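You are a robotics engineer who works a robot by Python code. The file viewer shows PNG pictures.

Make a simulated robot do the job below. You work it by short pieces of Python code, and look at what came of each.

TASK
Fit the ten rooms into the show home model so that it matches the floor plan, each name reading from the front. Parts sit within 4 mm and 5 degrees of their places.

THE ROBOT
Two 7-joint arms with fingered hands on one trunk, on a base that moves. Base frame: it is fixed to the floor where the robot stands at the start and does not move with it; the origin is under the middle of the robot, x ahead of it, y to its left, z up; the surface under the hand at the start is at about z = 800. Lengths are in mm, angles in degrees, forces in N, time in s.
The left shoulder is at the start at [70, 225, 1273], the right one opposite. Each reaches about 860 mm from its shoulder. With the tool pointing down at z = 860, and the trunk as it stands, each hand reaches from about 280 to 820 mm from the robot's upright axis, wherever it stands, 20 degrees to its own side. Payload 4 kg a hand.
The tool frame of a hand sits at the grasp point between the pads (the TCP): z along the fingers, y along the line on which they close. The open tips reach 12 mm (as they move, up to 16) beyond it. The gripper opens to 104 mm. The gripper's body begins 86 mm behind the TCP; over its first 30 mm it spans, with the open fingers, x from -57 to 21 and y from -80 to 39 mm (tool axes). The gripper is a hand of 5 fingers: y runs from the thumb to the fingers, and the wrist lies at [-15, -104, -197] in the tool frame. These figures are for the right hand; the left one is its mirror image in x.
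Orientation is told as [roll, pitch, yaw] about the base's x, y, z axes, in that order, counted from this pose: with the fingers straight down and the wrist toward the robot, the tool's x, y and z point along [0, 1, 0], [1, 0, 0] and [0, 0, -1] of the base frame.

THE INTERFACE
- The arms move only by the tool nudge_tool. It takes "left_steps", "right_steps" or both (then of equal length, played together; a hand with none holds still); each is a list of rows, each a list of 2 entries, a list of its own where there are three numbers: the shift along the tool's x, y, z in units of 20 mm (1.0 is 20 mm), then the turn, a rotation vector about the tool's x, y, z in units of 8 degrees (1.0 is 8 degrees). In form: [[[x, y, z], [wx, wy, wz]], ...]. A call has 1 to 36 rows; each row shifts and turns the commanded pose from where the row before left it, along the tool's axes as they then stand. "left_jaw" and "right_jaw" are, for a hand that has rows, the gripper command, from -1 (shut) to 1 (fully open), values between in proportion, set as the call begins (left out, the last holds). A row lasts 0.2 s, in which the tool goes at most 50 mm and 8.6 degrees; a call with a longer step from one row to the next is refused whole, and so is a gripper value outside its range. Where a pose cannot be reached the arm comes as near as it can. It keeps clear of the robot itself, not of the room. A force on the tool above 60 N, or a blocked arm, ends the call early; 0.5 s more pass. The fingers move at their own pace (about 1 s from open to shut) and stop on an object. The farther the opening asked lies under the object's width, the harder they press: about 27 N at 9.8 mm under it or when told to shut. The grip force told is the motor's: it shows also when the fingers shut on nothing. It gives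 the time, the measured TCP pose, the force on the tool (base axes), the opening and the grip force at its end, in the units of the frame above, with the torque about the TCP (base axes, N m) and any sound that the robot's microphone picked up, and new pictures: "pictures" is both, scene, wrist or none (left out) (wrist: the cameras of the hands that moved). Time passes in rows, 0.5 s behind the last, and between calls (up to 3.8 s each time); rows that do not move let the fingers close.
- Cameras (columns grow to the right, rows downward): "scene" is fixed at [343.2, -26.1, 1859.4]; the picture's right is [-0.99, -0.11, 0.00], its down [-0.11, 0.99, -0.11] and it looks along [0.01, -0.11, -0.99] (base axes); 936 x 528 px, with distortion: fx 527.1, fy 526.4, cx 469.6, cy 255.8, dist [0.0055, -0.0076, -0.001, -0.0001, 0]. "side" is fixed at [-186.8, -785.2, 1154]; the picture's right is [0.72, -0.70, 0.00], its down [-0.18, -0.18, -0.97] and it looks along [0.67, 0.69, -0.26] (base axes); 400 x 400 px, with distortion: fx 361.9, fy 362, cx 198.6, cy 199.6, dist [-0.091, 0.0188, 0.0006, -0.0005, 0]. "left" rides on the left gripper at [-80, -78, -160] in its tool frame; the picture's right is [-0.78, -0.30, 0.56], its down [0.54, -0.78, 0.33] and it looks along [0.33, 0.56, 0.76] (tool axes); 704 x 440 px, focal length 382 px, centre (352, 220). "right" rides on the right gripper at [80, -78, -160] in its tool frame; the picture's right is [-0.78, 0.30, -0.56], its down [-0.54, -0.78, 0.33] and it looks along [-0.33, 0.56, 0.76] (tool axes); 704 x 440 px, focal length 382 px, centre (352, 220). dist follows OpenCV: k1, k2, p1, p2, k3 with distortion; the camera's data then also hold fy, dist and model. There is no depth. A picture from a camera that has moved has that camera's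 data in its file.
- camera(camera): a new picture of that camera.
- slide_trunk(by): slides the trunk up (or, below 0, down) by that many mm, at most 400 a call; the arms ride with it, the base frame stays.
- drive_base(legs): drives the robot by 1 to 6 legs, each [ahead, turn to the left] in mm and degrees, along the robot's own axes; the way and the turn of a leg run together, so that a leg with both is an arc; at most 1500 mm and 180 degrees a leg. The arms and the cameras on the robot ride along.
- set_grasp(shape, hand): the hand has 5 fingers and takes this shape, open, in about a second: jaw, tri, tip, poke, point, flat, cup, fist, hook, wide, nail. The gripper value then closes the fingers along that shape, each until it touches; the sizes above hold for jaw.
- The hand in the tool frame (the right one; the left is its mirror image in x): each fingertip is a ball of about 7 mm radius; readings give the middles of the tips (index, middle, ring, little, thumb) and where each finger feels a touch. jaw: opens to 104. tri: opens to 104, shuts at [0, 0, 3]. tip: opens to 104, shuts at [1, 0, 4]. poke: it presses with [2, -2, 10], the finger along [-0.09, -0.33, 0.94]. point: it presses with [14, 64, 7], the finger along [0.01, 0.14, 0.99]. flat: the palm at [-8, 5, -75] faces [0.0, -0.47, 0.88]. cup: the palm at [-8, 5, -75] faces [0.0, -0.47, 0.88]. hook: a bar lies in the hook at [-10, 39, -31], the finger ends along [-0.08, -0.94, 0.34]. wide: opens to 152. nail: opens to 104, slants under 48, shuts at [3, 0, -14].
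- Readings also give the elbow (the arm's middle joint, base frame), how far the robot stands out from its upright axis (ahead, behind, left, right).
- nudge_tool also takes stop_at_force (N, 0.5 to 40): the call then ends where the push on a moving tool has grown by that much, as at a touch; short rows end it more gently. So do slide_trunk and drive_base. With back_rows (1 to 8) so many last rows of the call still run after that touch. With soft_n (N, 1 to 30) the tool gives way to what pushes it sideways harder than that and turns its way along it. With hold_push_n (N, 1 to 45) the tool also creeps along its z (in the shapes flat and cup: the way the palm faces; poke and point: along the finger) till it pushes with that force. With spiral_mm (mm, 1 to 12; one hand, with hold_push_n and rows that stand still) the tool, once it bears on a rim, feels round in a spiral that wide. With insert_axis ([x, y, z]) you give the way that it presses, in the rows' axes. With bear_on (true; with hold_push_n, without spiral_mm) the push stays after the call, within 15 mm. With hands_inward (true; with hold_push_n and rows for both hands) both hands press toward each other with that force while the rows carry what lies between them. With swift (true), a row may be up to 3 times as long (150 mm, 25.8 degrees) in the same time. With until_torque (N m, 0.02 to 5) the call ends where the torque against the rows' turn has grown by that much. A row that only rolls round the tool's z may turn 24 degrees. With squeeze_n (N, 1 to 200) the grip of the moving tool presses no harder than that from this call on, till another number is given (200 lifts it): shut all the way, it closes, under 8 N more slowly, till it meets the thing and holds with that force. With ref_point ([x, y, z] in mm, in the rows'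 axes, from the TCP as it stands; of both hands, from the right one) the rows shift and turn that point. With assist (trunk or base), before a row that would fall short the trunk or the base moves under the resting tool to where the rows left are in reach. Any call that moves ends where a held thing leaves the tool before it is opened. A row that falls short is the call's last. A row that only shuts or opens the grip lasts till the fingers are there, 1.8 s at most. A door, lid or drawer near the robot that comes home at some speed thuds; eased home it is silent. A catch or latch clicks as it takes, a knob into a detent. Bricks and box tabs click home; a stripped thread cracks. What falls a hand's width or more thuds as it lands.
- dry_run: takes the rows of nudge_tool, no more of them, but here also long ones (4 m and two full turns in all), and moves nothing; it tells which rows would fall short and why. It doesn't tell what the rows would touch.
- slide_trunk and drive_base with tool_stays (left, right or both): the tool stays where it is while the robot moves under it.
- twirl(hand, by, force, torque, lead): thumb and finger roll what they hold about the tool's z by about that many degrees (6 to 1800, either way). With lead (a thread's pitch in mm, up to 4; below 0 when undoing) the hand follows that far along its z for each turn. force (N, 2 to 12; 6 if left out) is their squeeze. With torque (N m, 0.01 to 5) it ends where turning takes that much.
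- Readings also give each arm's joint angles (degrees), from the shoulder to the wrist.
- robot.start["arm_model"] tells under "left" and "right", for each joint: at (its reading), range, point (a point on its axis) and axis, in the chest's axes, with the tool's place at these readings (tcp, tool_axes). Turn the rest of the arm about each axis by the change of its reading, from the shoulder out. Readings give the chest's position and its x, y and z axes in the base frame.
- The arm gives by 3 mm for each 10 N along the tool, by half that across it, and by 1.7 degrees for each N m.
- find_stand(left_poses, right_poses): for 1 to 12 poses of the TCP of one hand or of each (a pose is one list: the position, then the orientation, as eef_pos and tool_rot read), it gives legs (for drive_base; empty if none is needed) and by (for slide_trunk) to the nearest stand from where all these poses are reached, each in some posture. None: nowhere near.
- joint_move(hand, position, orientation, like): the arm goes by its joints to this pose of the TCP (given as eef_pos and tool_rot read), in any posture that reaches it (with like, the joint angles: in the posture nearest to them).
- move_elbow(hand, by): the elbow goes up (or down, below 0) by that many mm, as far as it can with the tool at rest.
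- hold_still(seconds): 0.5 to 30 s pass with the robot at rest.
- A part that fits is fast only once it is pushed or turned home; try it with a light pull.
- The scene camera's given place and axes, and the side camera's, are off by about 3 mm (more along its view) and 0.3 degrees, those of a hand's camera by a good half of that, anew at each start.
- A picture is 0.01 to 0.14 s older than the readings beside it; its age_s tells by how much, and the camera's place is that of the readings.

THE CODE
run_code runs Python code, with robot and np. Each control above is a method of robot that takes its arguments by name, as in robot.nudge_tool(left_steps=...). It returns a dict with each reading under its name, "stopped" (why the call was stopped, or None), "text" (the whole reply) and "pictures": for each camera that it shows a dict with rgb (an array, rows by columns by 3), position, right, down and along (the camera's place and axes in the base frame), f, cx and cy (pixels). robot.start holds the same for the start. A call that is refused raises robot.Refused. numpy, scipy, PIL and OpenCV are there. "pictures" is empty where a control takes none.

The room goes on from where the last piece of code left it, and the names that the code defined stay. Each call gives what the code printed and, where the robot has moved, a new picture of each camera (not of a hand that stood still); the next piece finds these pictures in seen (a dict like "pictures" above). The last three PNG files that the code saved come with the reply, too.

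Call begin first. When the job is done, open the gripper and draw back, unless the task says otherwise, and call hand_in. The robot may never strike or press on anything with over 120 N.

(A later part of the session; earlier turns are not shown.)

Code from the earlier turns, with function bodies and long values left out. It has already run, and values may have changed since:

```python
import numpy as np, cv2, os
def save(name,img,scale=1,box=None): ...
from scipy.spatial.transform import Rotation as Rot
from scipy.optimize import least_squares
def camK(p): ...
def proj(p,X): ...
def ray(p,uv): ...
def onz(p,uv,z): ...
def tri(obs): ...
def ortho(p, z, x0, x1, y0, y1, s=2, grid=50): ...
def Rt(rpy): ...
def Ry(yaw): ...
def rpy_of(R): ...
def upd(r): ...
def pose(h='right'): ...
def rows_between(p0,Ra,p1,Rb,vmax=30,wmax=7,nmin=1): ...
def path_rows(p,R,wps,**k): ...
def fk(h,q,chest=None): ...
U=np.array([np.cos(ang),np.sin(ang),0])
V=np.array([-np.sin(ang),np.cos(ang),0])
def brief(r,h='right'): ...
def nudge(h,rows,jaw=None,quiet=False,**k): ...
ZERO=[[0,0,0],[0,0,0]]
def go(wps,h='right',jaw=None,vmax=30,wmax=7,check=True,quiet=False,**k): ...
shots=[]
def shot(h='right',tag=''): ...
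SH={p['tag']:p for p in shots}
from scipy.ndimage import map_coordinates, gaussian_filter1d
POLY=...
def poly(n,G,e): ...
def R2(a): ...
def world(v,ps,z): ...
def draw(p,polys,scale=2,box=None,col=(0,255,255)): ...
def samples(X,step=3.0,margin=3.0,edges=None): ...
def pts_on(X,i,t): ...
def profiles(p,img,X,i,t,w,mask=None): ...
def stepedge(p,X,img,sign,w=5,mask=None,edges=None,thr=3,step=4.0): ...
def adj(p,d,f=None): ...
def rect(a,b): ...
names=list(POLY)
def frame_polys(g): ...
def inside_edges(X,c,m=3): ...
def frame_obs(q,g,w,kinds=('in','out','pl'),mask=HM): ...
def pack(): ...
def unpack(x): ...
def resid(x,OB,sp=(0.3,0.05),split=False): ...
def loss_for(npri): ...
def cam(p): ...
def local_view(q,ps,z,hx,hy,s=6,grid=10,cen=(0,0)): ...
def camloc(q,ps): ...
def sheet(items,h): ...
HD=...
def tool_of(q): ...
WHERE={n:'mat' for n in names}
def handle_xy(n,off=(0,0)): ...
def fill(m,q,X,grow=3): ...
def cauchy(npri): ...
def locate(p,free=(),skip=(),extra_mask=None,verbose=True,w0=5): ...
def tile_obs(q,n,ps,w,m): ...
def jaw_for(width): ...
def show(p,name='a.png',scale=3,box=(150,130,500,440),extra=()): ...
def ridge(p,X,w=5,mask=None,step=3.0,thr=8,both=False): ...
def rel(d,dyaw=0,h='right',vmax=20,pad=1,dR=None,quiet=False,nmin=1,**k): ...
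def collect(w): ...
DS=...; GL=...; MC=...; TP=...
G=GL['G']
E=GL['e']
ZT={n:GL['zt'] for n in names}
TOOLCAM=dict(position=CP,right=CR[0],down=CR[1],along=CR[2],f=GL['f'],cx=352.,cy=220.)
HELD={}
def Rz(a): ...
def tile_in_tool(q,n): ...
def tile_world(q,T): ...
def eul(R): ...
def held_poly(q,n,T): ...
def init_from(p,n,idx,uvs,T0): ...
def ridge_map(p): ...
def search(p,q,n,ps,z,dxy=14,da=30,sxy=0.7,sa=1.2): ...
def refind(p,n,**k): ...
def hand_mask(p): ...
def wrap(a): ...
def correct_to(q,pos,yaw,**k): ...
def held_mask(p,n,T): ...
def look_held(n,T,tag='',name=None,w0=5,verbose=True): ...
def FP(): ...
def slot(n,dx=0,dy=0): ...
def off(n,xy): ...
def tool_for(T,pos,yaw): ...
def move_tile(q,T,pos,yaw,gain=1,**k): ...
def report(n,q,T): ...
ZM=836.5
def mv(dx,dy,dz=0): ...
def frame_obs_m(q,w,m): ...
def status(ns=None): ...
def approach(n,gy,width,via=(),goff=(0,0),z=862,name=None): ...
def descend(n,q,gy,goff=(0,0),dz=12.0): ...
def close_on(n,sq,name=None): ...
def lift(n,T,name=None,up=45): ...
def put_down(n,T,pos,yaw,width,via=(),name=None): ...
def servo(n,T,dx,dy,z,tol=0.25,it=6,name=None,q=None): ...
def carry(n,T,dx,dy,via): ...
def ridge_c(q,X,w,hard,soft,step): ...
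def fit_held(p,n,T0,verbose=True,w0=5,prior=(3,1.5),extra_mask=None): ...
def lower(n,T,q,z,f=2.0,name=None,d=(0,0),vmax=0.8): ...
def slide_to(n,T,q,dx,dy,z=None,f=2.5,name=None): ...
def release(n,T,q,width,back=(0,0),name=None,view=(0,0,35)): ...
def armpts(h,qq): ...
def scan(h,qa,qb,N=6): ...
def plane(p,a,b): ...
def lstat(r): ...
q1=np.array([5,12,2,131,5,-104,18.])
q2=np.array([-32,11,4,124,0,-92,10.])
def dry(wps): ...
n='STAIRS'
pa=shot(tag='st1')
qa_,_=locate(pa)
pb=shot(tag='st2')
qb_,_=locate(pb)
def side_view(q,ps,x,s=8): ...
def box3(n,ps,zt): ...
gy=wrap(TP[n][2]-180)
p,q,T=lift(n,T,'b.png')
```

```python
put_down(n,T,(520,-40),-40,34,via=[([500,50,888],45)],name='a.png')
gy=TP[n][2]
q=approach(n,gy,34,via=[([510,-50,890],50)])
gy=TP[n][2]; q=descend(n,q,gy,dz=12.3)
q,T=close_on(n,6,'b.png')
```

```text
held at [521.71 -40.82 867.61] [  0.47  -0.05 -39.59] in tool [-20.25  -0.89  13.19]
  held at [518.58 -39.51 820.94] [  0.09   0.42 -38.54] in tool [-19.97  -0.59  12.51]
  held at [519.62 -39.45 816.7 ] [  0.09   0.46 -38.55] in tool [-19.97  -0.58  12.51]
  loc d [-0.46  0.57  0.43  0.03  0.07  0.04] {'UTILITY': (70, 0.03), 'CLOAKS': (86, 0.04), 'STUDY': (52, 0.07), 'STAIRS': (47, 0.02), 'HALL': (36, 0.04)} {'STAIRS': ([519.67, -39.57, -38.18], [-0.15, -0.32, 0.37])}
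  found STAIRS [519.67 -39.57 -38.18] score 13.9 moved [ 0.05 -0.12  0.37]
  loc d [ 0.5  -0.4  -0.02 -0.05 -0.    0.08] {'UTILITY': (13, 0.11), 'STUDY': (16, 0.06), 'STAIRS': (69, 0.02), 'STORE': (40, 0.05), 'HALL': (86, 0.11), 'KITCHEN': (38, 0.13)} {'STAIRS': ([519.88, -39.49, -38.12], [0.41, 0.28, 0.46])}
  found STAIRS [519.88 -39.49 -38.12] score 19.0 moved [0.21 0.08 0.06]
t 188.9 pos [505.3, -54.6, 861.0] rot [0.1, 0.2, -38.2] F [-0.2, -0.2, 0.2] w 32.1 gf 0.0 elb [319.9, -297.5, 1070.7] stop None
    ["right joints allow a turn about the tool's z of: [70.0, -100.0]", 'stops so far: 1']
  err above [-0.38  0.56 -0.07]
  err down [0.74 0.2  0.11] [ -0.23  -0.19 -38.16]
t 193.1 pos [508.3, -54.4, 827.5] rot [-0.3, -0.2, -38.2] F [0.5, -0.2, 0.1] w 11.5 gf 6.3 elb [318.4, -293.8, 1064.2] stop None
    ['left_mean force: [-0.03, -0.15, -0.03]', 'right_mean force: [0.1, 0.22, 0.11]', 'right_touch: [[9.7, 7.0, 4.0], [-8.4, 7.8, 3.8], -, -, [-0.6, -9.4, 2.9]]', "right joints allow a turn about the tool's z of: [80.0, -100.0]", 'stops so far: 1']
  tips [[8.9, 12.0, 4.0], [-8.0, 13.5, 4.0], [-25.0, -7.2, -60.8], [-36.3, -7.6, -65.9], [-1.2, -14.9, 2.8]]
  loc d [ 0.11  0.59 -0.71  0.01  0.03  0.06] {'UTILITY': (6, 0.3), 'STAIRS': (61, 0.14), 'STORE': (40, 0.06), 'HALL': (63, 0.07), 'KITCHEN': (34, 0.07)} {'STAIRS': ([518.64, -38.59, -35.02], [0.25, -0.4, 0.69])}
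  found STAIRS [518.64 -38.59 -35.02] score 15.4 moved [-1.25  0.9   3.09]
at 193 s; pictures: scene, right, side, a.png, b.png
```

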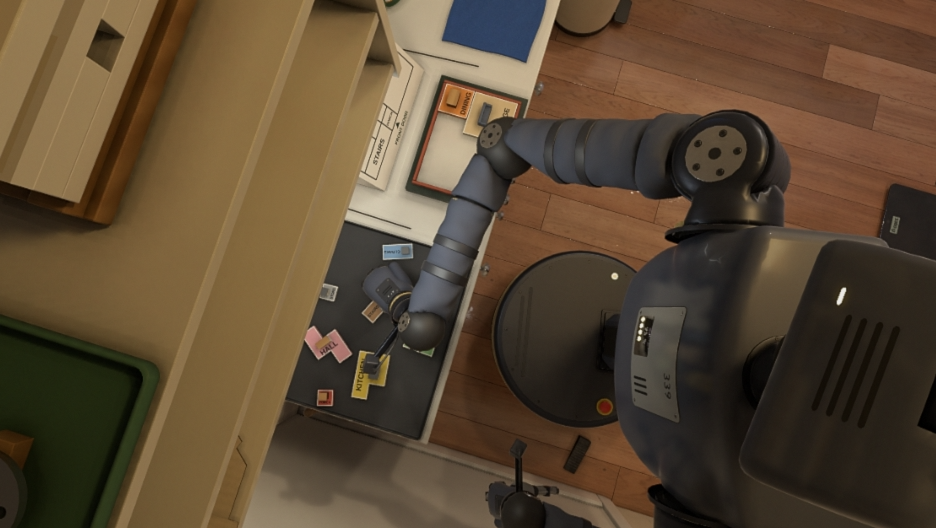

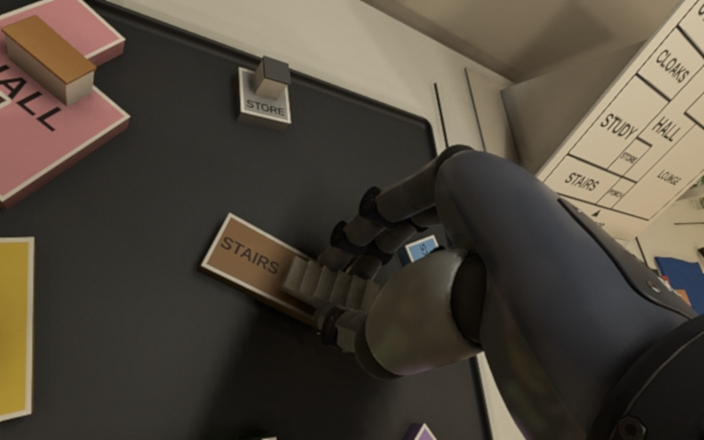

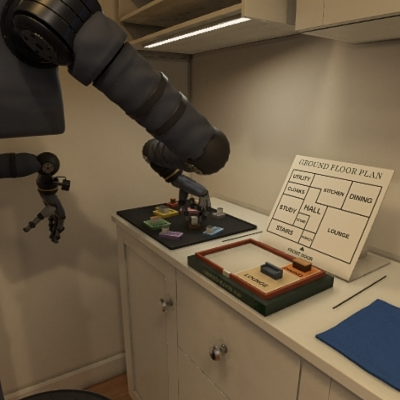

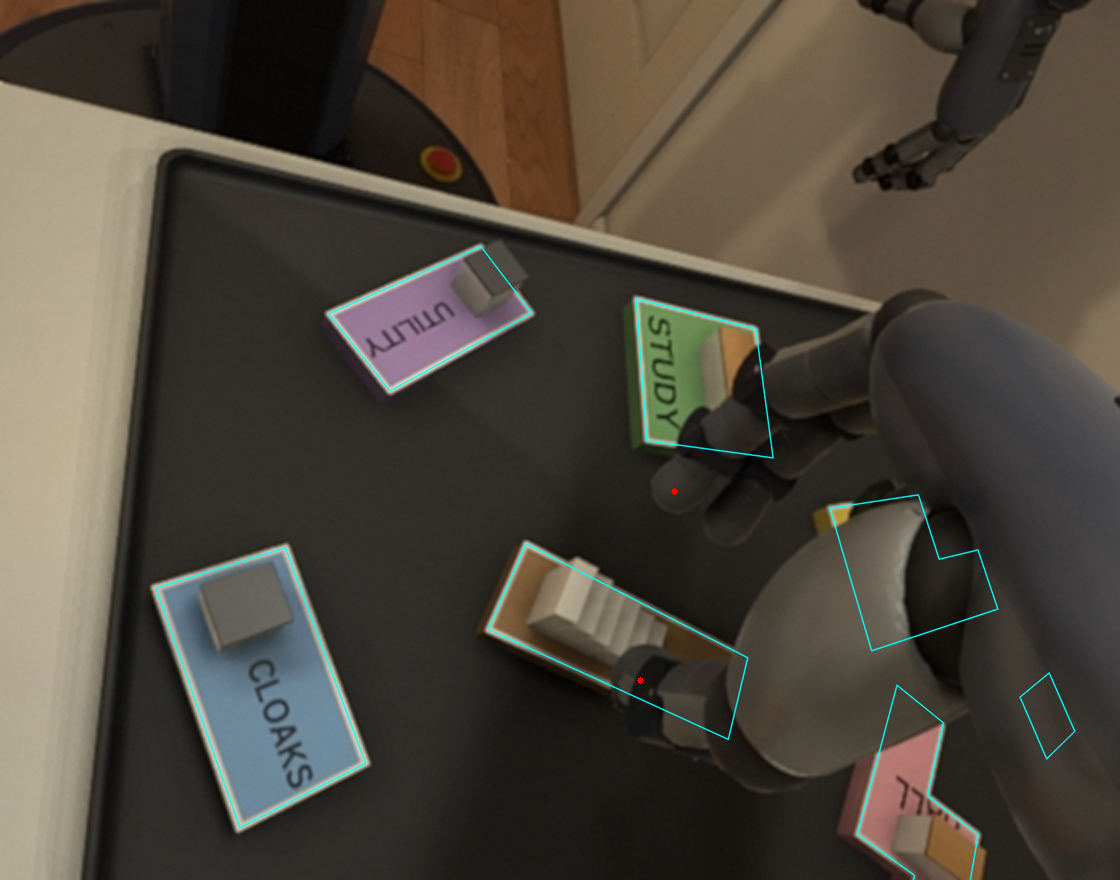

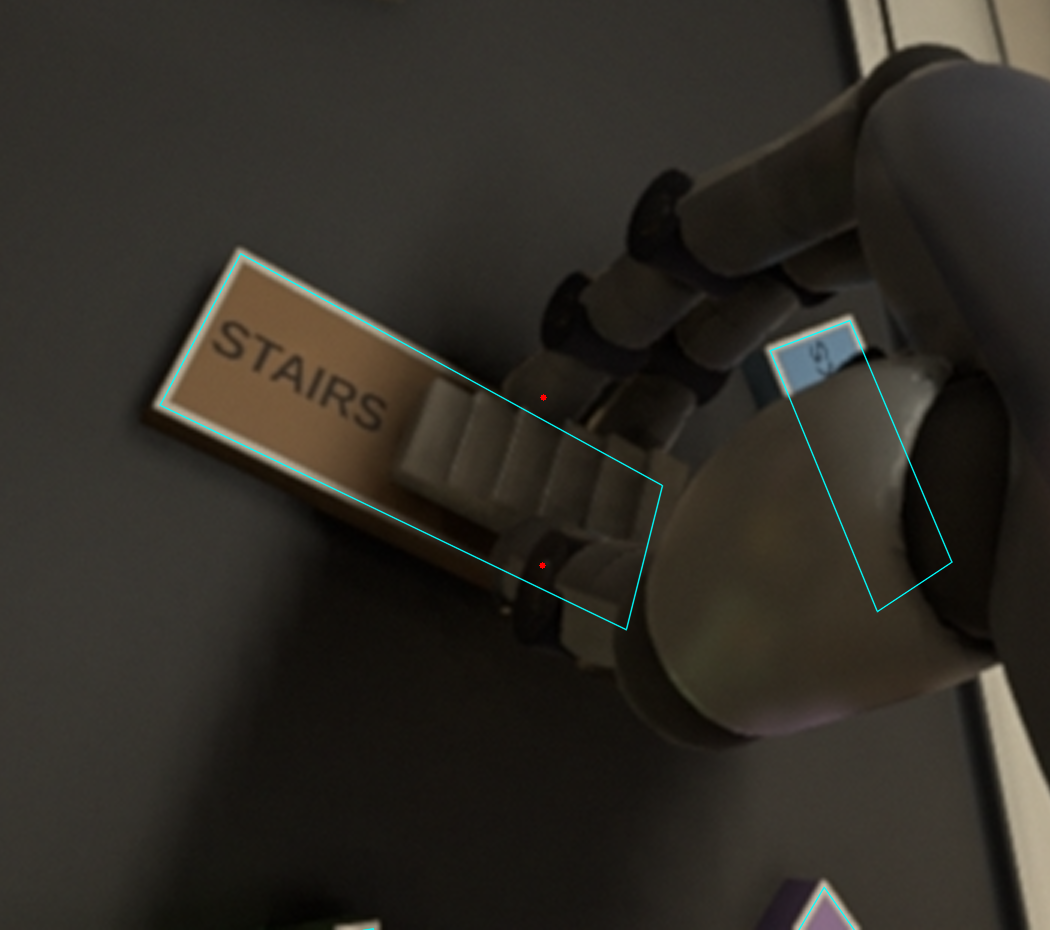

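```python
p,q,T=lift(n,T,up=55)
q,T=carry(n,T,5,-5,[([420,-200,902],-20)])
q,T=servo(n,T,5,-5,849,q=q,tol=1.0,name='a.png')
q,T=lower(n,T,q,837,vmax=1.2,name='b.png')
```

```text
held at [518.27 -39.67 824.63] [ -1.31   0.26 -34.99] in tool [18.6  -1.68 14.33]
t 195.9 pos [507.2, -54.4, 893.0] rot [-0.3, -0.2, -38.2] F [0.3, -0.3, -0.4] w 12.7 gf 6.3 elb [328.3, -297.2, 1085.1] stop None
    ['right_touch: [[8.8, 6.5, 4.4], [-9.2, 7.5, 2.8], -, -, [-0.3, -9.6, 3.0]]', "right joints allow a turn about the tool's z of: [70.0, -260.0]", 'stops so far: 1']
  held change [ 0.39  0.02 -0.95 -0.24  0.09 -0.75] good pts/edge [47, 0, 42, 28] res 0.04
  loc d [ 0.18  0.37 -0.82  0.03  0.03  0.02] {'UTILITY': (15, 0.09), 'STUDY': (20, 0.08), 'STORE': (39, 0.06), 'HALL': (95, 0.07), 'KITCHEN': (40, 0.07)} {}
  held at [518.64 -39.28 878.32] [ -1.56   0.25 -35.81] in tool [18.63 -1.3  15.29]
  held change [-0.07 -0.22 -0.31 -0.35 -0.    0.07] good pts/edge [57, 0, 32, 28] res 0.02
  loc d [-0.69  0.57 -1.4  -0.02  0.04  0.1 ] {'CLOAKS': (36, 0.08), 'LOUNGE': (25, 0.1), 'in': (25, 0.03), 'out': (36, 0.14)} {}
  held at [ 343.99 -309.43  878.86] [ -0.18   0.07 -10.58] in tool [18.4  -1.37 15.59]
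  STAIRS offset [ 6.67 -5.69] z 878.86 tilt [-0.18  0.07] yaw err 0.04
  STAIRS offset [ 5.59 -5.88] z 851.1 tilt [-0.32 -0.29] yaw err 0.02
  STAIRS offset [ 5.47 -4.77] z 849.05 tilt [ 0.1  -0.07] yaw err -0.09
  STAIRS offset [ 4.77 -3.21] z 837.28 tilt [ 0.13 -0.09] yaw err 0.03
    F [-0.36, -0.43, -1.0] [57, 0, 45, 28]
at 206 s; pictures: scene, right, side, a.png, b.png
```

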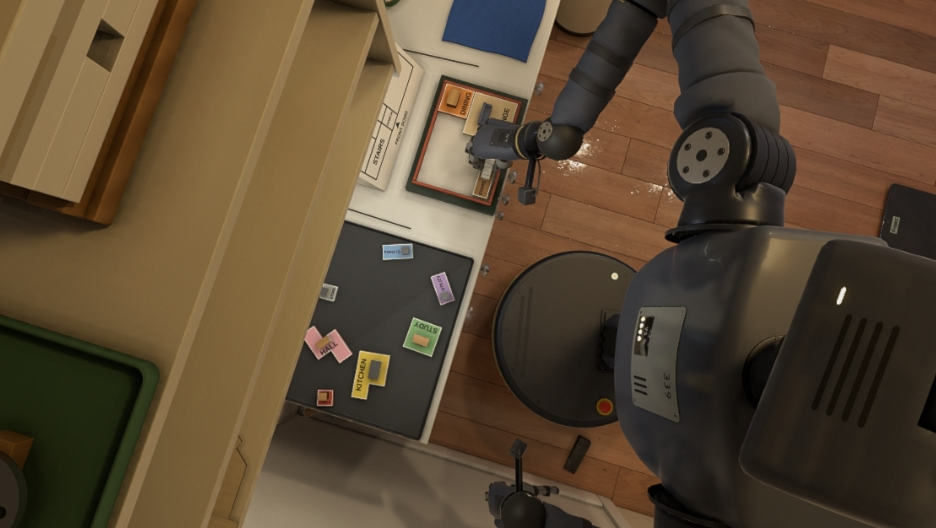

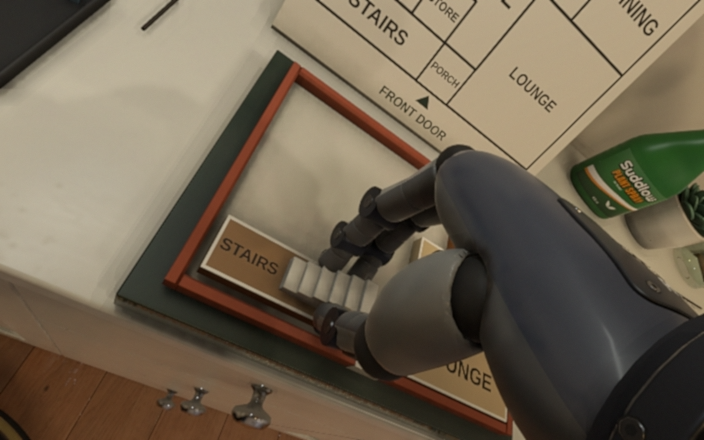

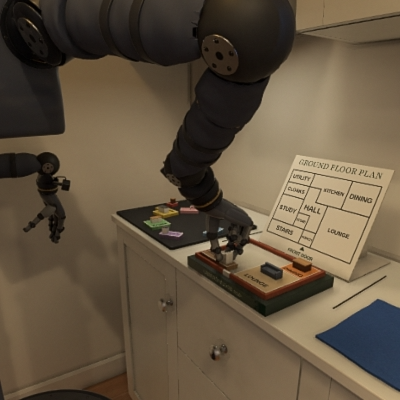

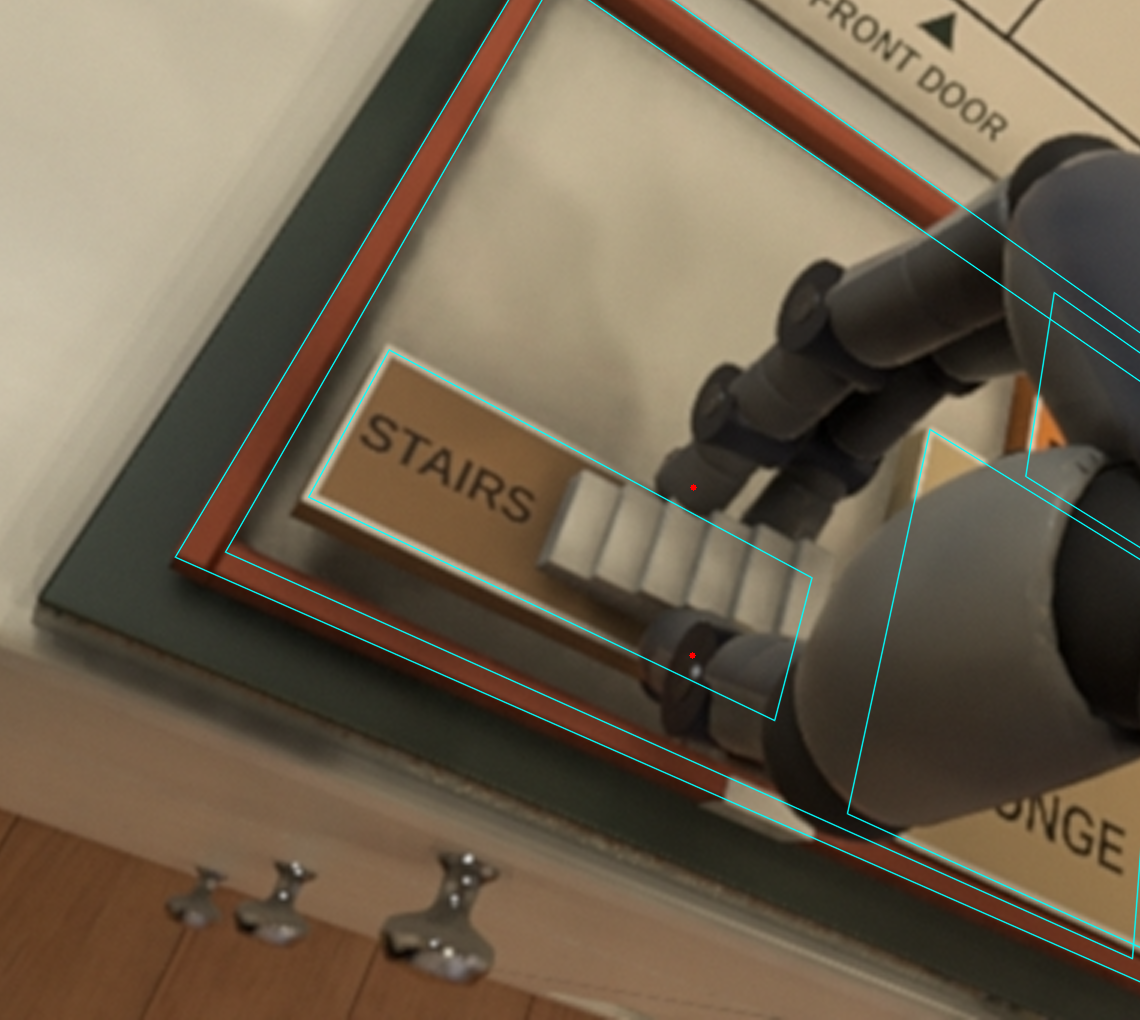

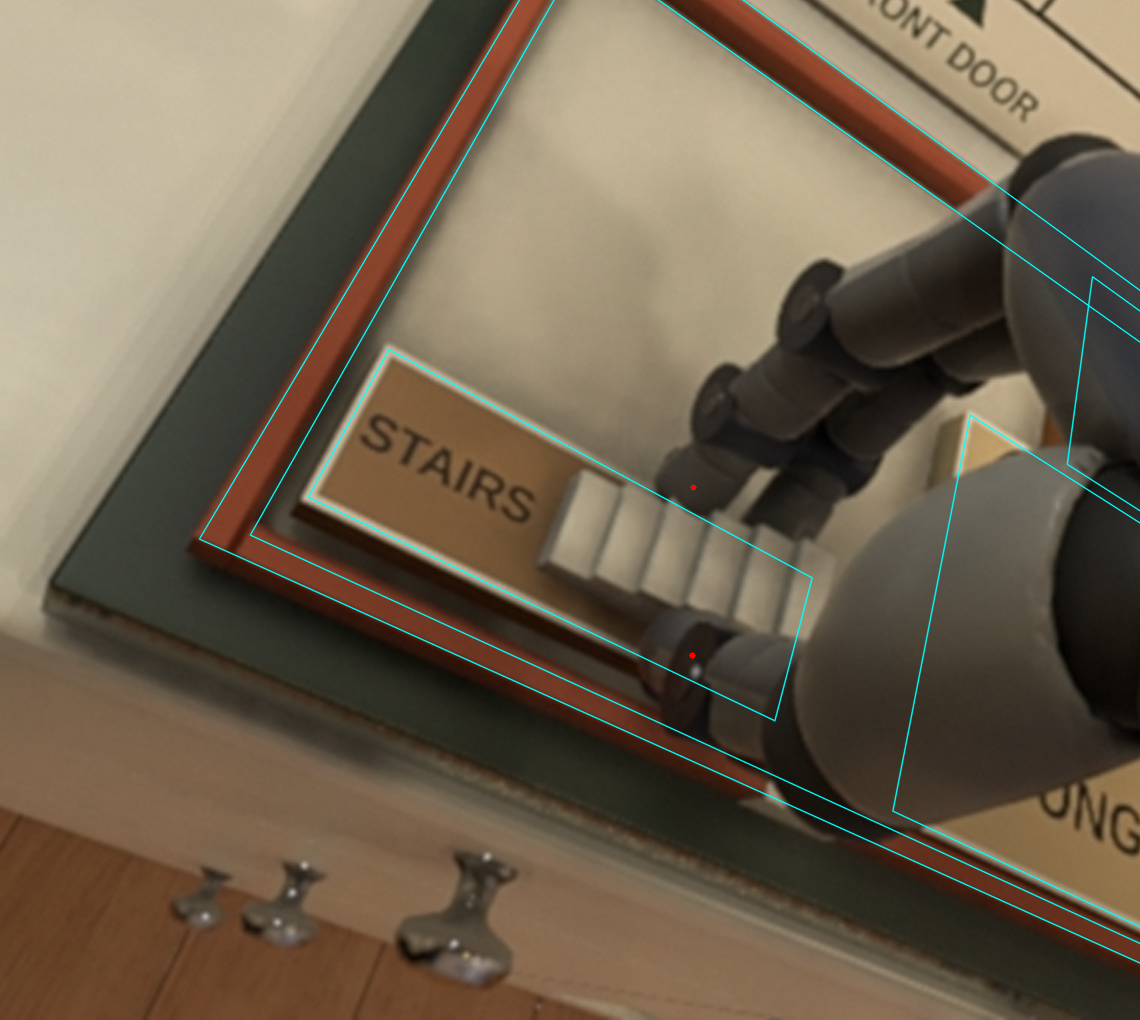

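```python
# plan as landmark: grid lines on a tilted plane
segs=set()
for k,v in POLY.items():
    for a,b in zip(v,v[1:]+v[:1]):
        a=np.array(a);b=np.array(b);L=int(np.abs(b-a).sum());d=(b-a)//L
        for j in range(L): segs.add(tuple(sorted([tuple(int(u) for u in a+d*j),tuple(int(u) for u in a+d*(j+1))])))
segs=np.array(sorted(segs),float)
c00=tri([(cam(SH['model2']),(179,64)),(cam(SH['model1']),(192,128)),(cam(SH['model5']),(1040-704,581-440))]); c75=tri([(cam(SH['model2']),(516,90)),(cam(SH['model3']),(1280-704,46))]); c05=tri([(cam(SH['model5']),(1226-704,497-440)),(cam(SH['mat2']),(614.5,168))]); print(c00,c75,c05)
ey=c05[0]-c00[0]; sy=np.linalg.norm(ey)/5; ey/=sy*5; ex=c75[0]-c05[0]; sx=np.linalg.norm(ex)/7; ex-=ey*(ex@ey); ex/=np.linalg.norm(ex)
PL=np.r_[c00[0],Rot.from_matrix(np.c_[ex,ey,np.cross(ex,ey)]).as_rotvec(),sx,sy]; print(PL)
def plan_pts(PL,g): return np.c_[g*PL[6:8],np.zeros(len(g))]@Rot.from_rotvec(PL[3:6]).as_matrix().T+PL[:3]
ts=np.linspace(0.15,0.85,5); PG=(segs[:,None,0]*(1-ts)[None,:,None]+segs[:,None,1]*ts[None,:,None]).reshape(-1,2); PD=np.repeat(segs[:,1]-segs[:,0],5,0)
def plan_obs(q,PL,w,mask):
    uv=proj(q,plan_pts(PL,PG)); d=proj(q,plan_pts(PL,PG+0.01*PD))-uv; d/=np.linalg.norm(d,axis=1,keepdims=True)+1e-12; nr=np.c_[d[:,1],-d[:,0]]
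    ok=(uv[:,0]>6)&(uv[:,0]<698)&(uv[:,1]>6)&(uv[:,1]<434); ok&=mask[np.clip(uv[:,1].astype(int),0,439),np.clip(uv[:,0].astype(int),0,703)]==0
    s=np.arange(-w-3,w+3.01,0.25); img=q['rgb'].astype(float).mean(2); pr=0
    for k in (-1.5,0,1.5):
        u=uv[:,None]+nr[:,None]*s[None,:,None]+d[:,None]*k; pr=pr-map_coordinates(img,[u[...,1],u[...,0]],order=1,mode='nearest')/3
    pr=gaussian_filter1d(pr,3,axis=1); sc=np.full_like(pr,-99); sc[:,12:-12]=pr[:,12:-12]-np.maximum(pr[:,:-24],pr[:,24:])
    j=np.clip(np.argmax(np.where(sc>15,pr,-999),1),1,len(s)-2); r=np.arange(len(j)); ok&=sc[r,j]>15
    a,b,c=pr[r,j-1],pr[r,j],pr[r,j+1]; o=s[j]+0.25*np.clip(0.5*(a-c)/(a-2*b+c-1e-9),-1,1)
    return PG[ok],(uv+nr*o[:,None])[ok],nr[ok]
SH={p['tag']:p for p in shots}
pv=[SH[t] for t in ('model1','model2','model3','model4','model5','L13','L14','L15','L19','L20','DINING_h','DINING_r')]
for w in (7,3):
    ob=[(cam(p),)+plan_obs(cam(p),PL,w,hand_mask(p)) for p in pv]
    f=lambda x:np.concatenate([((proj(q_,plan_pts(x,g))-m)*nr).sum(1) for q_,g,m,nr in ob])
    PL=least_squares(f,PL,loss='cauchy',f_scale=0.5).x
print(PL,[(len(g),np.median(np.abs(((proj(q_,plan_pts(PL,g))-m)*nr).sum(1))).round(2)) for q_,g,m,nr in ob])
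# near side of the rim: inner top edge
for t in ('L13','L14','L15','L20','model2','model6','model7','STAIRS_h'):
    p=SH[t];q_=cam(p); X=world(rect(GL['a'],GL['b']),FP(),836.0); e=[k for k in range(4) if k not in inside_edges(X,q_['position'],-2)]
    if not e: continue
    m=hand_mask(p)
    i,tt,mm,nr=stepedge(q_,X,p['rgb'].astype(float)[...,1],1,4,m,e)
    for k in set(i):
        d=X[(k+1)%4]-X[k]; nn=np.array([-d[1],d[0],0])/np.linalg.norm(d); print(t,k,'cam dist',round((q_['position']-X[k])@nn),round(q_['position'][2]-836),np.percentile((onz(q_,mm[i==k],836.0)-X[k])@nn,[25,50,75]).round(2))
```

```text
(array([ 555.67429034, -276.67202496,  840.39570613]), [0.7, 0.3, 0.3]) (array([ 594.82593556, -530.21534355,  990.4061517 ]), [0.3, 0.3]) (array([ 645.21174472, -292.42038523,  989.23713794]), [1.0, 1.0])
[ 5.55674290e+02 -2.76672025e+02  8.40395706e+02  7.17697638e-01
 -9.06405033e-01 -1.58975244e+00  3.47253182e+01  3.48819371e+01]
[ 5.57169109e+02 -2.75821371e+02  8.37503178e+02  7.53703661e-01
 -9.10174915e-01 -1.57434739e+00  3.49788500e+01  3.49210676e+01] [(190, np.float64(0.16)), (160, np.float64(0.19)), (123, np.float64(0.07)), (126, np.float64(0.14)), (92, np.float64(0.16)), (81, np.float64(0.6)), (72, np.float64(0.57)), (63, np.float64(0.22)), (53, np.float64(0.21)), (110, np.float64(0.11)), (110, np.float64(0.13)), (130, np.float64(0.1))]
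L13 0 cam dist -12 202 [0.51 0.54 0.56]
L14 0 cam dist -15 187 [-0.58 -0.51 -0.28]
L15 0 cam dist -15 176 [-0.27 -0.24 -0.19]
L20 0 cam dist -7 232 [-0.46 -0.2  -0.14]
model2 0 cam dist -17 295 [-0.11 -0.08 -0.05]
STAIRS_h 0 cam dist -52 220 [-0.62 -0.56 -0.47]
STAIRS_h 3 cam dist -8 220 [-0.78 -0.72  1.98]
at 206 s; pictures: none, as the robot has not moved
```

```python
GL.setdefault('di',0.3); GL.setdefault('zi',836.0)
def frame_polys(g):
    ps=[g['fx'],g['fy'],g['fa']]
    return {'in':world(rect(g['a'],g['b']),ps,g['z0']),'out':world(rect(g['a']+g['t'],g['b']+g['t']),ps,g['z1']),'int':world(rect(g['a']+g['di'],g['b']+g['di']),ps,g['zi'])}
def seated_mask(q,m,present):
    m2=m.copy()
    for k in present:
        v=poly(k,G,0)
        cv2.fillPoly(m2,[proj(q,world(v,TP[k],ZT[k])).astype(np.int32)],1)
        for i in range(len(v)): fill(m2,q,np.vstack([world(v[[i,(i+1)%len(v)]],TP[k],z) for z in (ZT[k],ZT[k]-10)]),9)
    return m2
def frame_obs_m(q,w,m,present=None):
    if present is None: present=[k for k in names if WHERE[k]=='model']
    m2=seated_mask(q,m,present); F=frame_polys(GL); im=q['rgb'].astype(float); c=q['position']; o=[]
    ins=inside_edges(F['in'],c,8); 
    if ins:o.append(('in',)+stepedge(q,F['in'],im[...,1],1,w,m2,ins))
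    e=inside_edges(F['out'],c,3)
    if e:o.append(('out',)+stepedge(q,F['out'],im[...,0]-im[...,1],1,w,m,e))
    e=[k for k in range(4) if k not in inside_edges(F['in'],c,-3)]
    if e:o.append(('int',)+stepedge(q,F['int'],im[...,1]-0.6*im[...,0],1,w,m2,e,thr=1.5))
    return [x for x in o if len(x[1])>2]
gen=np.zeros((440,704),np.uint8); cv2.fillPoly(gen,[np.array([(285,190),(420,280),(365,440),(175,365)])],1)
gen2=np.zeros((440,704),np.uint8); cv2.fillPoly(gen2,[np.array([(225,205),(385,280),(365,360),(185,275)])],1)
gen3=np.zeros((440,704),np.uint8); cv2.fillPoly(gen3,[np.array([(292,222),(390,285),(355,402),(230,342)])],1)
stl=[p for p in shots if p['tag'] in('STAIRS_h','STAIRS_lo')]
BV=[(SH['model%d'%k],[],None) for k in range(1,8)]+[(SH[t],[],gen) for t in('L13','L14','L15')]+[(SH['L20'],['LOUNGE'],None),(SH['DINING_h'],['LOUNGE'],gen3),(SH['DINING_r'],['LOUNGE','DINING'],None)]+[(p,['LOUNGE','DINING'],gen2) for p in stl]
fk_=['fx','fy','fa','a','b','z0','t','z1','di']
def big_ba(BV,tiles,ws=(3,2.5)):
    global PL
    for w in ws:
        OB=[]
        for p,pres,em in BV:
            q_=cam(p); m=hand_mask(p)
            if em is not None:m|=em
            for k in pres: fill(m,q_,box3(k,TP[k],ZT[k]))
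            o=[(k,)+tile_obs(q_,k,TP[k],w,m) for k in pres]; o=[x for x in o if len(x[1])>4]+frame_obs_m(q_,w,m,pres)
            OB.append((o,plan_obs(q_,PL,w,m) if p['tag'] not in('model6','model7') else None))
        def up(x):
            g=dict(GL); g.update(zip(fk_,x)); k=len(fk_); return g,x[k:k+8],dict(zip(tiles,x[k+8:k+8+3*len(tiles)].reshape(-1,3))),x[k+8+3*len(tiles):].reshape(-1,6)
        def res(x,split=False):
            g,pl,tp,ds=up(x); W=frame_polys(g); W.update({k:world(poly(k,G,E),tp[k],ZM) for k in tiles}); out=[]
            for (p,_,_),(o,po),d in zip(BV,OB,ds):
                X=[pts_on(W[a[0]],a[1],a[2]) for a in o]; m=[a[3] for a in o]; nr=[a[4] for a in o]
                if po is not None: X.append(plan_pts(pl,po[0])); m.append(po[1]); nr.append(po[2])
                out.append(((proj(adj(p,MC+d,GL['f']),np.vstack(X))-np.vstack(m))*np.vstack(nr)).sum(1))
            if split: return out
            return np.r_[np.concatenate(out),(ds/np.r_[[0.5]*3,[0.07]*3]).ravel()*0.6]
        x0=np.r_[[GL[k] for k in fk_],PL,np.ravel([TP[k] for k in tiles]),np.ravel([DS[id(b[0])] for b in BV])]
        s=least_squares(res,x0,loss=cauchy(6*len(BV)),f_scale=0.4,max_nfev=12,x_scale='jac')
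        g,PL,tp,ds=up(s.x); GL.update(g)
        for k in tiles: TP[k]=list(tp[k])
        for b,d in zip(BV,ds): DS[id(b[0])]=d
    print({k:round(float(GL[k]),2) for k in fk_},PL.round(3))
    for b,r_,d in zip(BV,res(s.x,True),ds): print(b[0]['tag'],len(r_),np.median(np.abs(r_)).round(2),d.round(2))
    status()
big_ba(BV,['LOUNGE','DINING'],(4,2.5))
```

```text
{'fx': 386.75, 'fy': -372.87, 'fa': -10.64, 'a': 75.24, 'b': 105.19, 'z0': 826.84, 't': 6.24, 'z1': 836.23, 'di': 0.25} [ 5.57691e+02 -2.75896e+02  8.37432e+02  7.54000e-01 -9.10000e-01
 -1.57500e+00  3.50210e+01  3.49750e+01]
model1 431 0.05 [ 0.56  0.26 -0.67 -0.   -0.07 -0.02]
model2 434 0.07 [-0.06  0.32 -0.78 -0.02  0.04 -0.03]
model3 313 0.05 [ 0.23  0.08 -0.76  0.04 -0.03 -0.03]
model4 278 0.08 [ 0.14 -0.93  0.12 -0.06 -0.04  0.02]
model5 304 0.06 [ 0.5  -0.75  0.26 -0.04 -0.03 -0.03]
model6 241 0.06 [-0.13 -0.12  0.68 -0.02 -0.02  0.  ]
model7 246 0.08 [ 0.09  0.41 -0.34  0.09  0.04 -0.03]
L13 245 0.04 [ 0.77  0.12 -1.26 -0.02 -0.04  0.02]
L14 230 0.05 [ 0.03 -0.71  0.36 -0.06  0.06  0.05]
L15 216 0.05 [ 0.32 -0.01  0.81 -0.03 -0.02  0.03]
L20 406 0.05 [-0.15  0.81  0.04  0.05  0.06  0.02]
DINING_h 275 0.05 [-0.4   0.25 -0.07  0.07  0.02 -0.01]
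DINING_r 422 0.05 [-0.1  -0.48  0.22  0.   -0.03  0.02]
STAIRS_h 287 0.07 [-0.45  0.37 -0.67 -0.   -0.01  0.01]
STAIRS_lo 219 0.09 [ 0.56  0.23  0.22  0.05  0.01 -0.03]
   DINING offset [ 0.47 -0.35] yaw err 0.05
   LOUNGE offset [-0.72 -0.43] yaw err 0.02
at 206 s; pictures: none, as the robot has not moved
```

```python
def locate(p,free=(),skip=(),extra_mask=None,verbose=True,w0=5):
    d=np.zeros(6); fp={n:np.array(TP[n],float) for n in free}; F=frame_polys(GL); free=list(free)
    for w,fs in ((w0,1.5),(3,0.6),(2.,0.4)):
        q=adj(p,MC+d,GL['f']); m=hand_mask(p)
        if extra_mask is not None: m|=extra_mask
        use=[n for n in names if n not in skip and WHERE[n]!='held']
        for n in use: fill(m,q,box3(n,fp.get(n,TP[n]),ZT[n]))
        ob=[]
        for n in use:
            r=tile_obs(q,n,fp.get(n,TP[n]),w,m)
            if len(r[0])>4: ob.append((n,)+r)
        ob+=frame_obs_m(q,w,m); g,pm,pn=plan_obs(q,PL,w,m); PX=plan_pts(PL,g)
        def res(x):
            qq=adj(p,MC+x[:6],GL['f']); o=[]
            for n,i,t,mm,nr in ob:
                if n in F: X=F[n]
                else: X=world(poly(n,G,E),x[6+3*free.index(n):9+3*free.index(n)] if n in free else TP[n],ZT[n])
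                o.append(((proj(qq,pts_on(X,i,t))-mm)*nr).sum(1))
            if len(g): o.append(((proj(qq,PX)-pm)*pn).sum(1))
            pri=np.r_[x[:6]/np.r_[[0.5]*3,[0.07]*3]*0.6,(x[6:]-np.ravel([TP[n] for n in free]))*0.02]
            return np.concatenate(o+[pri])
        x0=np.r_[d,np.ravel([fp[n] for n in free])]
        s=least_squares(res,x0,loss=cauchy(len(x0)),f_scale=fs)
        d=s.x[:6]; fp={n:s.x[6+3*k:9+3*k] for k,n in enumerate(free)}
    DS[id(p)]=d; r=res(s.x); k=0; info={}
    for o in ob+([('plan',g)] if len(g) else []): info[o[0]]=(len(o[1]),round(float(np.median(np.abs(r[k:k+len(o[1])]))),2)); k+=len(o[1])
    p['info']=info
    if verbose: print('  loc d',d.round(2),info)
    return adj(p,MC+d,GL['f']),fp
def fit_held(p,n,T0,verbose=True,w0=5,prior=None,extra_mask=None):
    t0,Ra=T0; x=np.zeros(6); q=dict(TOOLCAM,rgb=p['rgb']); tc,Rc=HELD[n]; gp=Rc.T@(np.array([0,0,3.5])-tc)
    v=np.c_[poly(n,G,E),np.zeros(len(POLY[n]))]
    def TT(x): return t0+Ra@x[:3],Ra@Rot.from_rotvec(np.radians(x[3:])).as_matrix()
    soft=hand_mask(p)
    for k,(w,fs) in enumerate(((w0,1.5),(3,0.6),(2.,0.3))):
        t_,R_=TT(x); m=np.zeros_like(soft); fill(m,q,box3(n,[0,0,0],0)@R_.T+t_,1)
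        i,t,mm,nr=ridge_c(q,v@R_.T+t_,w,m,soft,1.0)
        def res(x):
            t_,R_=TT(x); dg=(R_@gp+t_)-[0,0,3.5]; dr=np.degrees(Rot.from_matrix(R_@Rc.T).as_rotvec())
            return np.r_[((proj(q,pts_on(v@R_.T+t_,i,t))-mm)*nr).sum(1),np.r_[dg/[1.2,1.,0.6],dr/[1.5,2.5,4]]*0.4]
        s=least_squares(res,x,loss=cauchy(6),f_scale=fs); x=s.x
    r=np.abs(res(x)[:-6]); p['fitq']=np.bincount(i[r<0.4],minlength=len(v)).tolist()
    if verbose: print('  held: grip shift',(res(x)[-6:]/0.4*[1.2,1,0.6,1.5,2.5,4]).round(2),'good pts/edge',p['fitq'],'res',np.median(r).round(2))
    return TT(x)
def close_on(n,sq,name=None):
    r=nudge('right',[ZERO]*3,jaw=-1,squeeze_n=sq)
    p=shot(tag=n+'_c'); print('  tips',p['tips']); q=refind(p,n,dxy=5,da=12); T=tile_in_tool(q,n); HELD[n]=T
    if name: show(p,name)
    return q,T
pc=[p for p in shots if p['tag']=='STAIRS_c'][-1]; HELD[n]=tile_in_tool(cam(pc),n)
p=shots[-1]; T=fit_held(p,n,T); q,_=locate(p,extra_mask=held_mask(p,n,T)); report(n,q,T)
q,T=lower(n,T,q,834,f=1.5,vmax=0.5)
```

```text
held: grip shift [ 0.01 -0.19  0.17  1.16 -2.29  0.7 ] good pts/edge [57, 0, 44, 28] res 0.01
  loc d [ 0.44  0.02  0.48  0.06 -0.02 -0.06] {'LOUNGE': (27, 0.26), 'in': (25, 0.23), 'out': (29, 0.27), 'int': (52, 0.12), 'plan': (101, 0.07)}
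  STAIRS offset [ 4.43 -3.78] z 838.65 tilt [0.01 1.17] yaw err -0.05
t 207.7 pos [339.0, -326.5, 847.2] rot [2.1, -0.2, -13.0] F [-0.1, 0.3, 0.2] w 12.1 gf 5.7 elb [106.9, -545.7, 1216.7] stop stopped in row 8 (right hand): the force on the tool changed by as much as was asked; the commanded pose now lies on the row's line, as far along as the tool got
    ['right_touch: [[8.6, 6.5, 4.1], [-9.3, 8.2, 2.9], -, -, [0.0, -10.0, 3.0]]', "right joints allow a turn about the tool's z of: [100.0, -40.0]", 'stops so far: 1', "stopped in row 8 (right hand): the force on the tool changed by as much as was asked; the commanded pose now lies on the row's line, as far along as the tool got"]
  STAIRS offset [ 4.96 -3.98] z 836.01 tilt [0.09 0.11] yaw err -0.18
    F [-0.1, 0.3, 0.2] [56, 0, 44, 28]
at 208 s; pictures: scene, side
```

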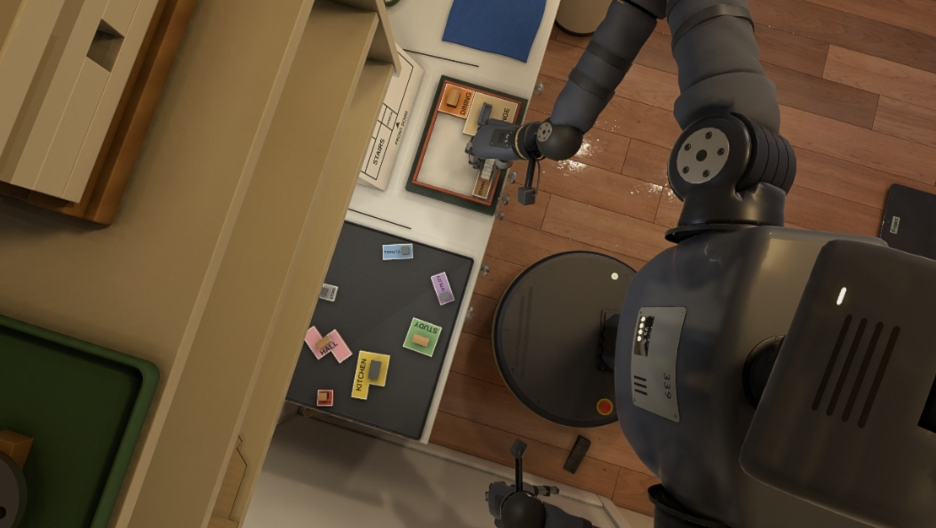

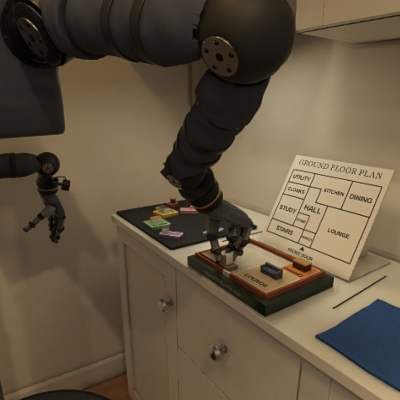

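```python
q,T=slide_to(n,T,q,-0.3,0.3,836.4)
q,T=slide_to(n,T,q,-1.5,1.4,836.1,f=2,name='a.png')
```

```text
STAIRS offset [ 0.33 -0.19] z 836.22 tilt [0.15 0.18] yaw err -0.07
    F [0.22, -0.26, 0.29] [55, 0, 44, 28]
t 211.7 pos [335.2, -321.3, 846.4] rot [2.1, -0.2, -13.1] F [0.8, -0.9, -0.1] w 12.0 gf 6.2 elb [106.9, -547.9, 1217.3] stop stopped in row 4 (right hand): the force on the tool changed by as much as was asked; the commanded pose now lies on the row's line, as far along as the tool got
    ['right_touch: [[9.0, 6.7, 3.8], [-7.6, 7.6, 3.0], -, -, [-0.2, -9.2, 3.8]]', "right joints allow a turn about the tool's z of: [100.0, -40.0]", 'stops so far: 1', "stopped in row 4 (right hand): the force on the tool changed by as much as was asked; the commanded pose now lies on the row's line, as far along as the tool got"]
  STAIRS offset [-0.39  0.51] z 836.31 tilt [-0.04  0.19] yaw err -0.01
    F [0.8, -0.9, -0.1] [55, 0, 44, 28]
at 212 s; pictures: scene, right, side, a.png
```

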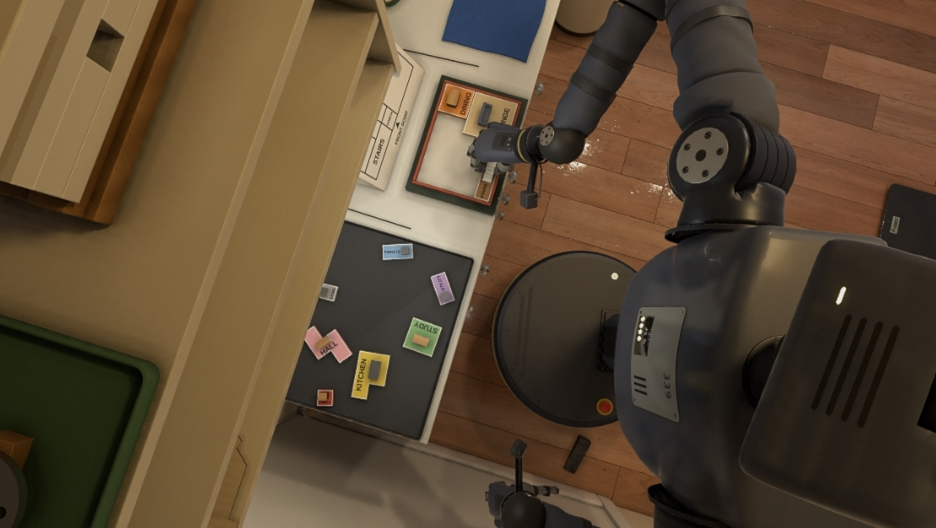

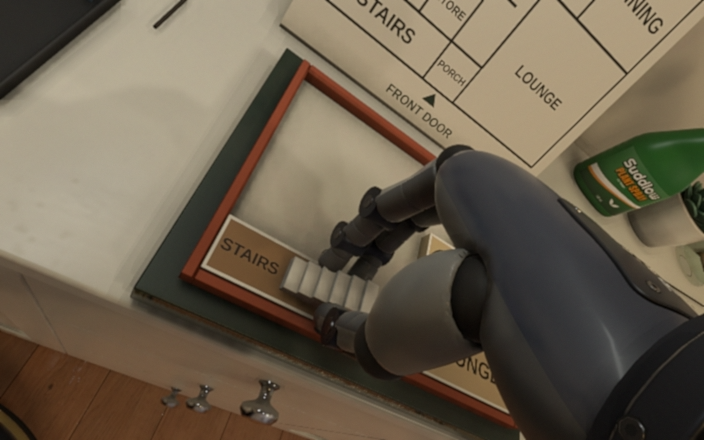

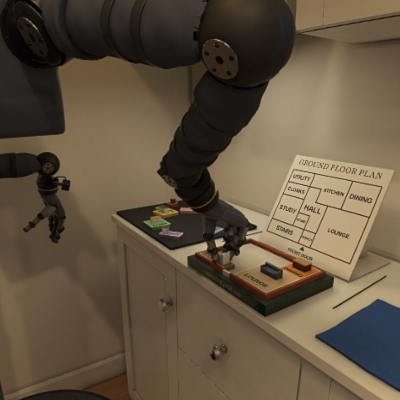

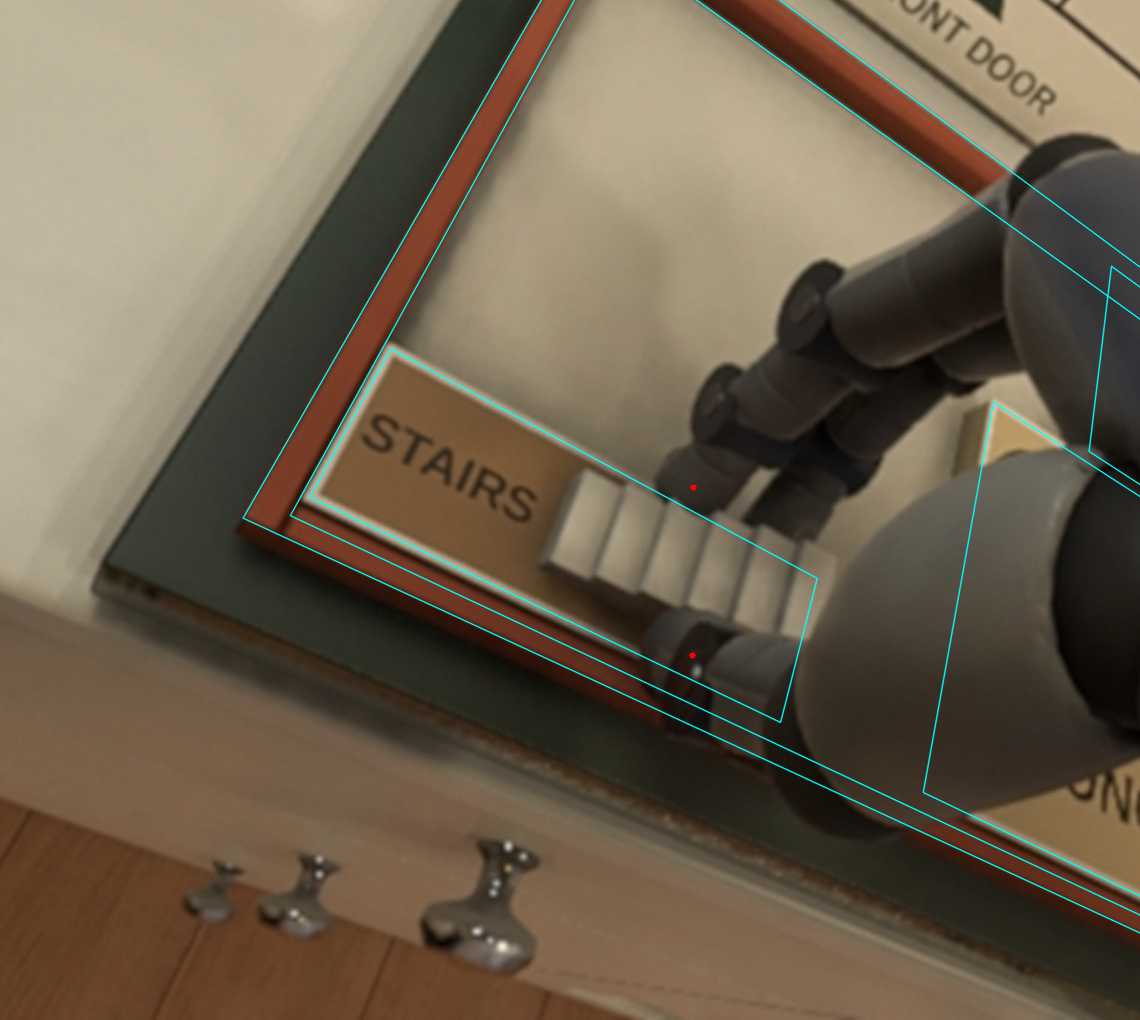

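```python
q=release(n,T,q,26,back=(0.3,-0.3),name='a.png',view=(25,-50,40))
n='STUDY'; gy=TP[n][2]
q=approach(n,gy,33,via=[([400,-200,915],20)])
gy=TP[n][2]; q=descend(n,q,gy,dz=12.5)
q,T=close_on(n,6,'b.png')
```

```text
loc d [ 0.01  0.06 -0.72  0.01 -0.03  0.04] {'STAIRS': (102, 0.07), 'LOUNGE': (114, 0.05), 'in': (63, 0.04), 'out': (80, 0.05), 'int': (5, 0.12), 'plan': (130, 0.05)}
  found STAIRS [ 338.33 -302.06  -10.65] score 27.4 moved [-0.18  0.09  0.01]
   STAIRS offset [-0.59  0.56] yaw err -0.01
   DINING offset [ 0.47 -0.35] yaw err 0.05
   LOUNGE offset [-0.72 -0.43] yaw err 0.02
  loc d [-0.01  0.01  0.02 -0.01  0.   -0.01] {'STUDY': (99, 0.03)}
  found STUDY [432.17  22.86  76.49] score 22.5 moved [-0.02 -0.38 -0.04]
t 222.0 pos [434.0, 28.9, 860.7] rot [0.2, 0.3, 76.4] F [-0.2, 1.1, 0.6] w 30.8 gf 0.1 elb [333.9, -361.8, 1131.0] stop None
    ["right joints allow a turn about the tool's z of: [120.0, -170.0]", 'stops so far: 1']
  err above [-0.38 -0.42  0.47]
  err down [-0.18 -0.67 -0.75] [-2.300e-01  7.000e-02  7.632e+01]
t 226.1 pos [433.2, 27.8, 828.2] rot [-0.1, 0.1, 76.4] F [-0.4, -1.4, 0.5] w 9.3 gf 5.7 elb [328.5, -358.3, 1114.9] stop None
    ['left_mean force: [-0.09, 0.0, -0.01]', 'right_mean force: [0.02, -0.07, 0.41]', 'right_touch: [[8.2, 6.3, 4.7], [-8.9, 6.4, 4.4], -, -, [0.3, -8.4, 2.6]]', "right joints allow a turn about the tool's z of: [130.0, -160.0]", 'stops so far: 1']
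  tips [[9.7, 10.2, 5.1], [-9.2, 12.0, 3.8], [-25.9, -7.5, -59.2], [-36.1, -7.5, -65.3], [-0.4, -14.6, 2.6]]
  loc d [-0.16  0.09  0.22  0.01  0.01  0.  ] {'STUDY': (64, 0.04)}
  found STUDY [432.94  20.57  78.75] score 16.1 moved [ 0.77 -2.29  2.26]
at 226 s; pictures: scene, right, side, a.png, b.png
```

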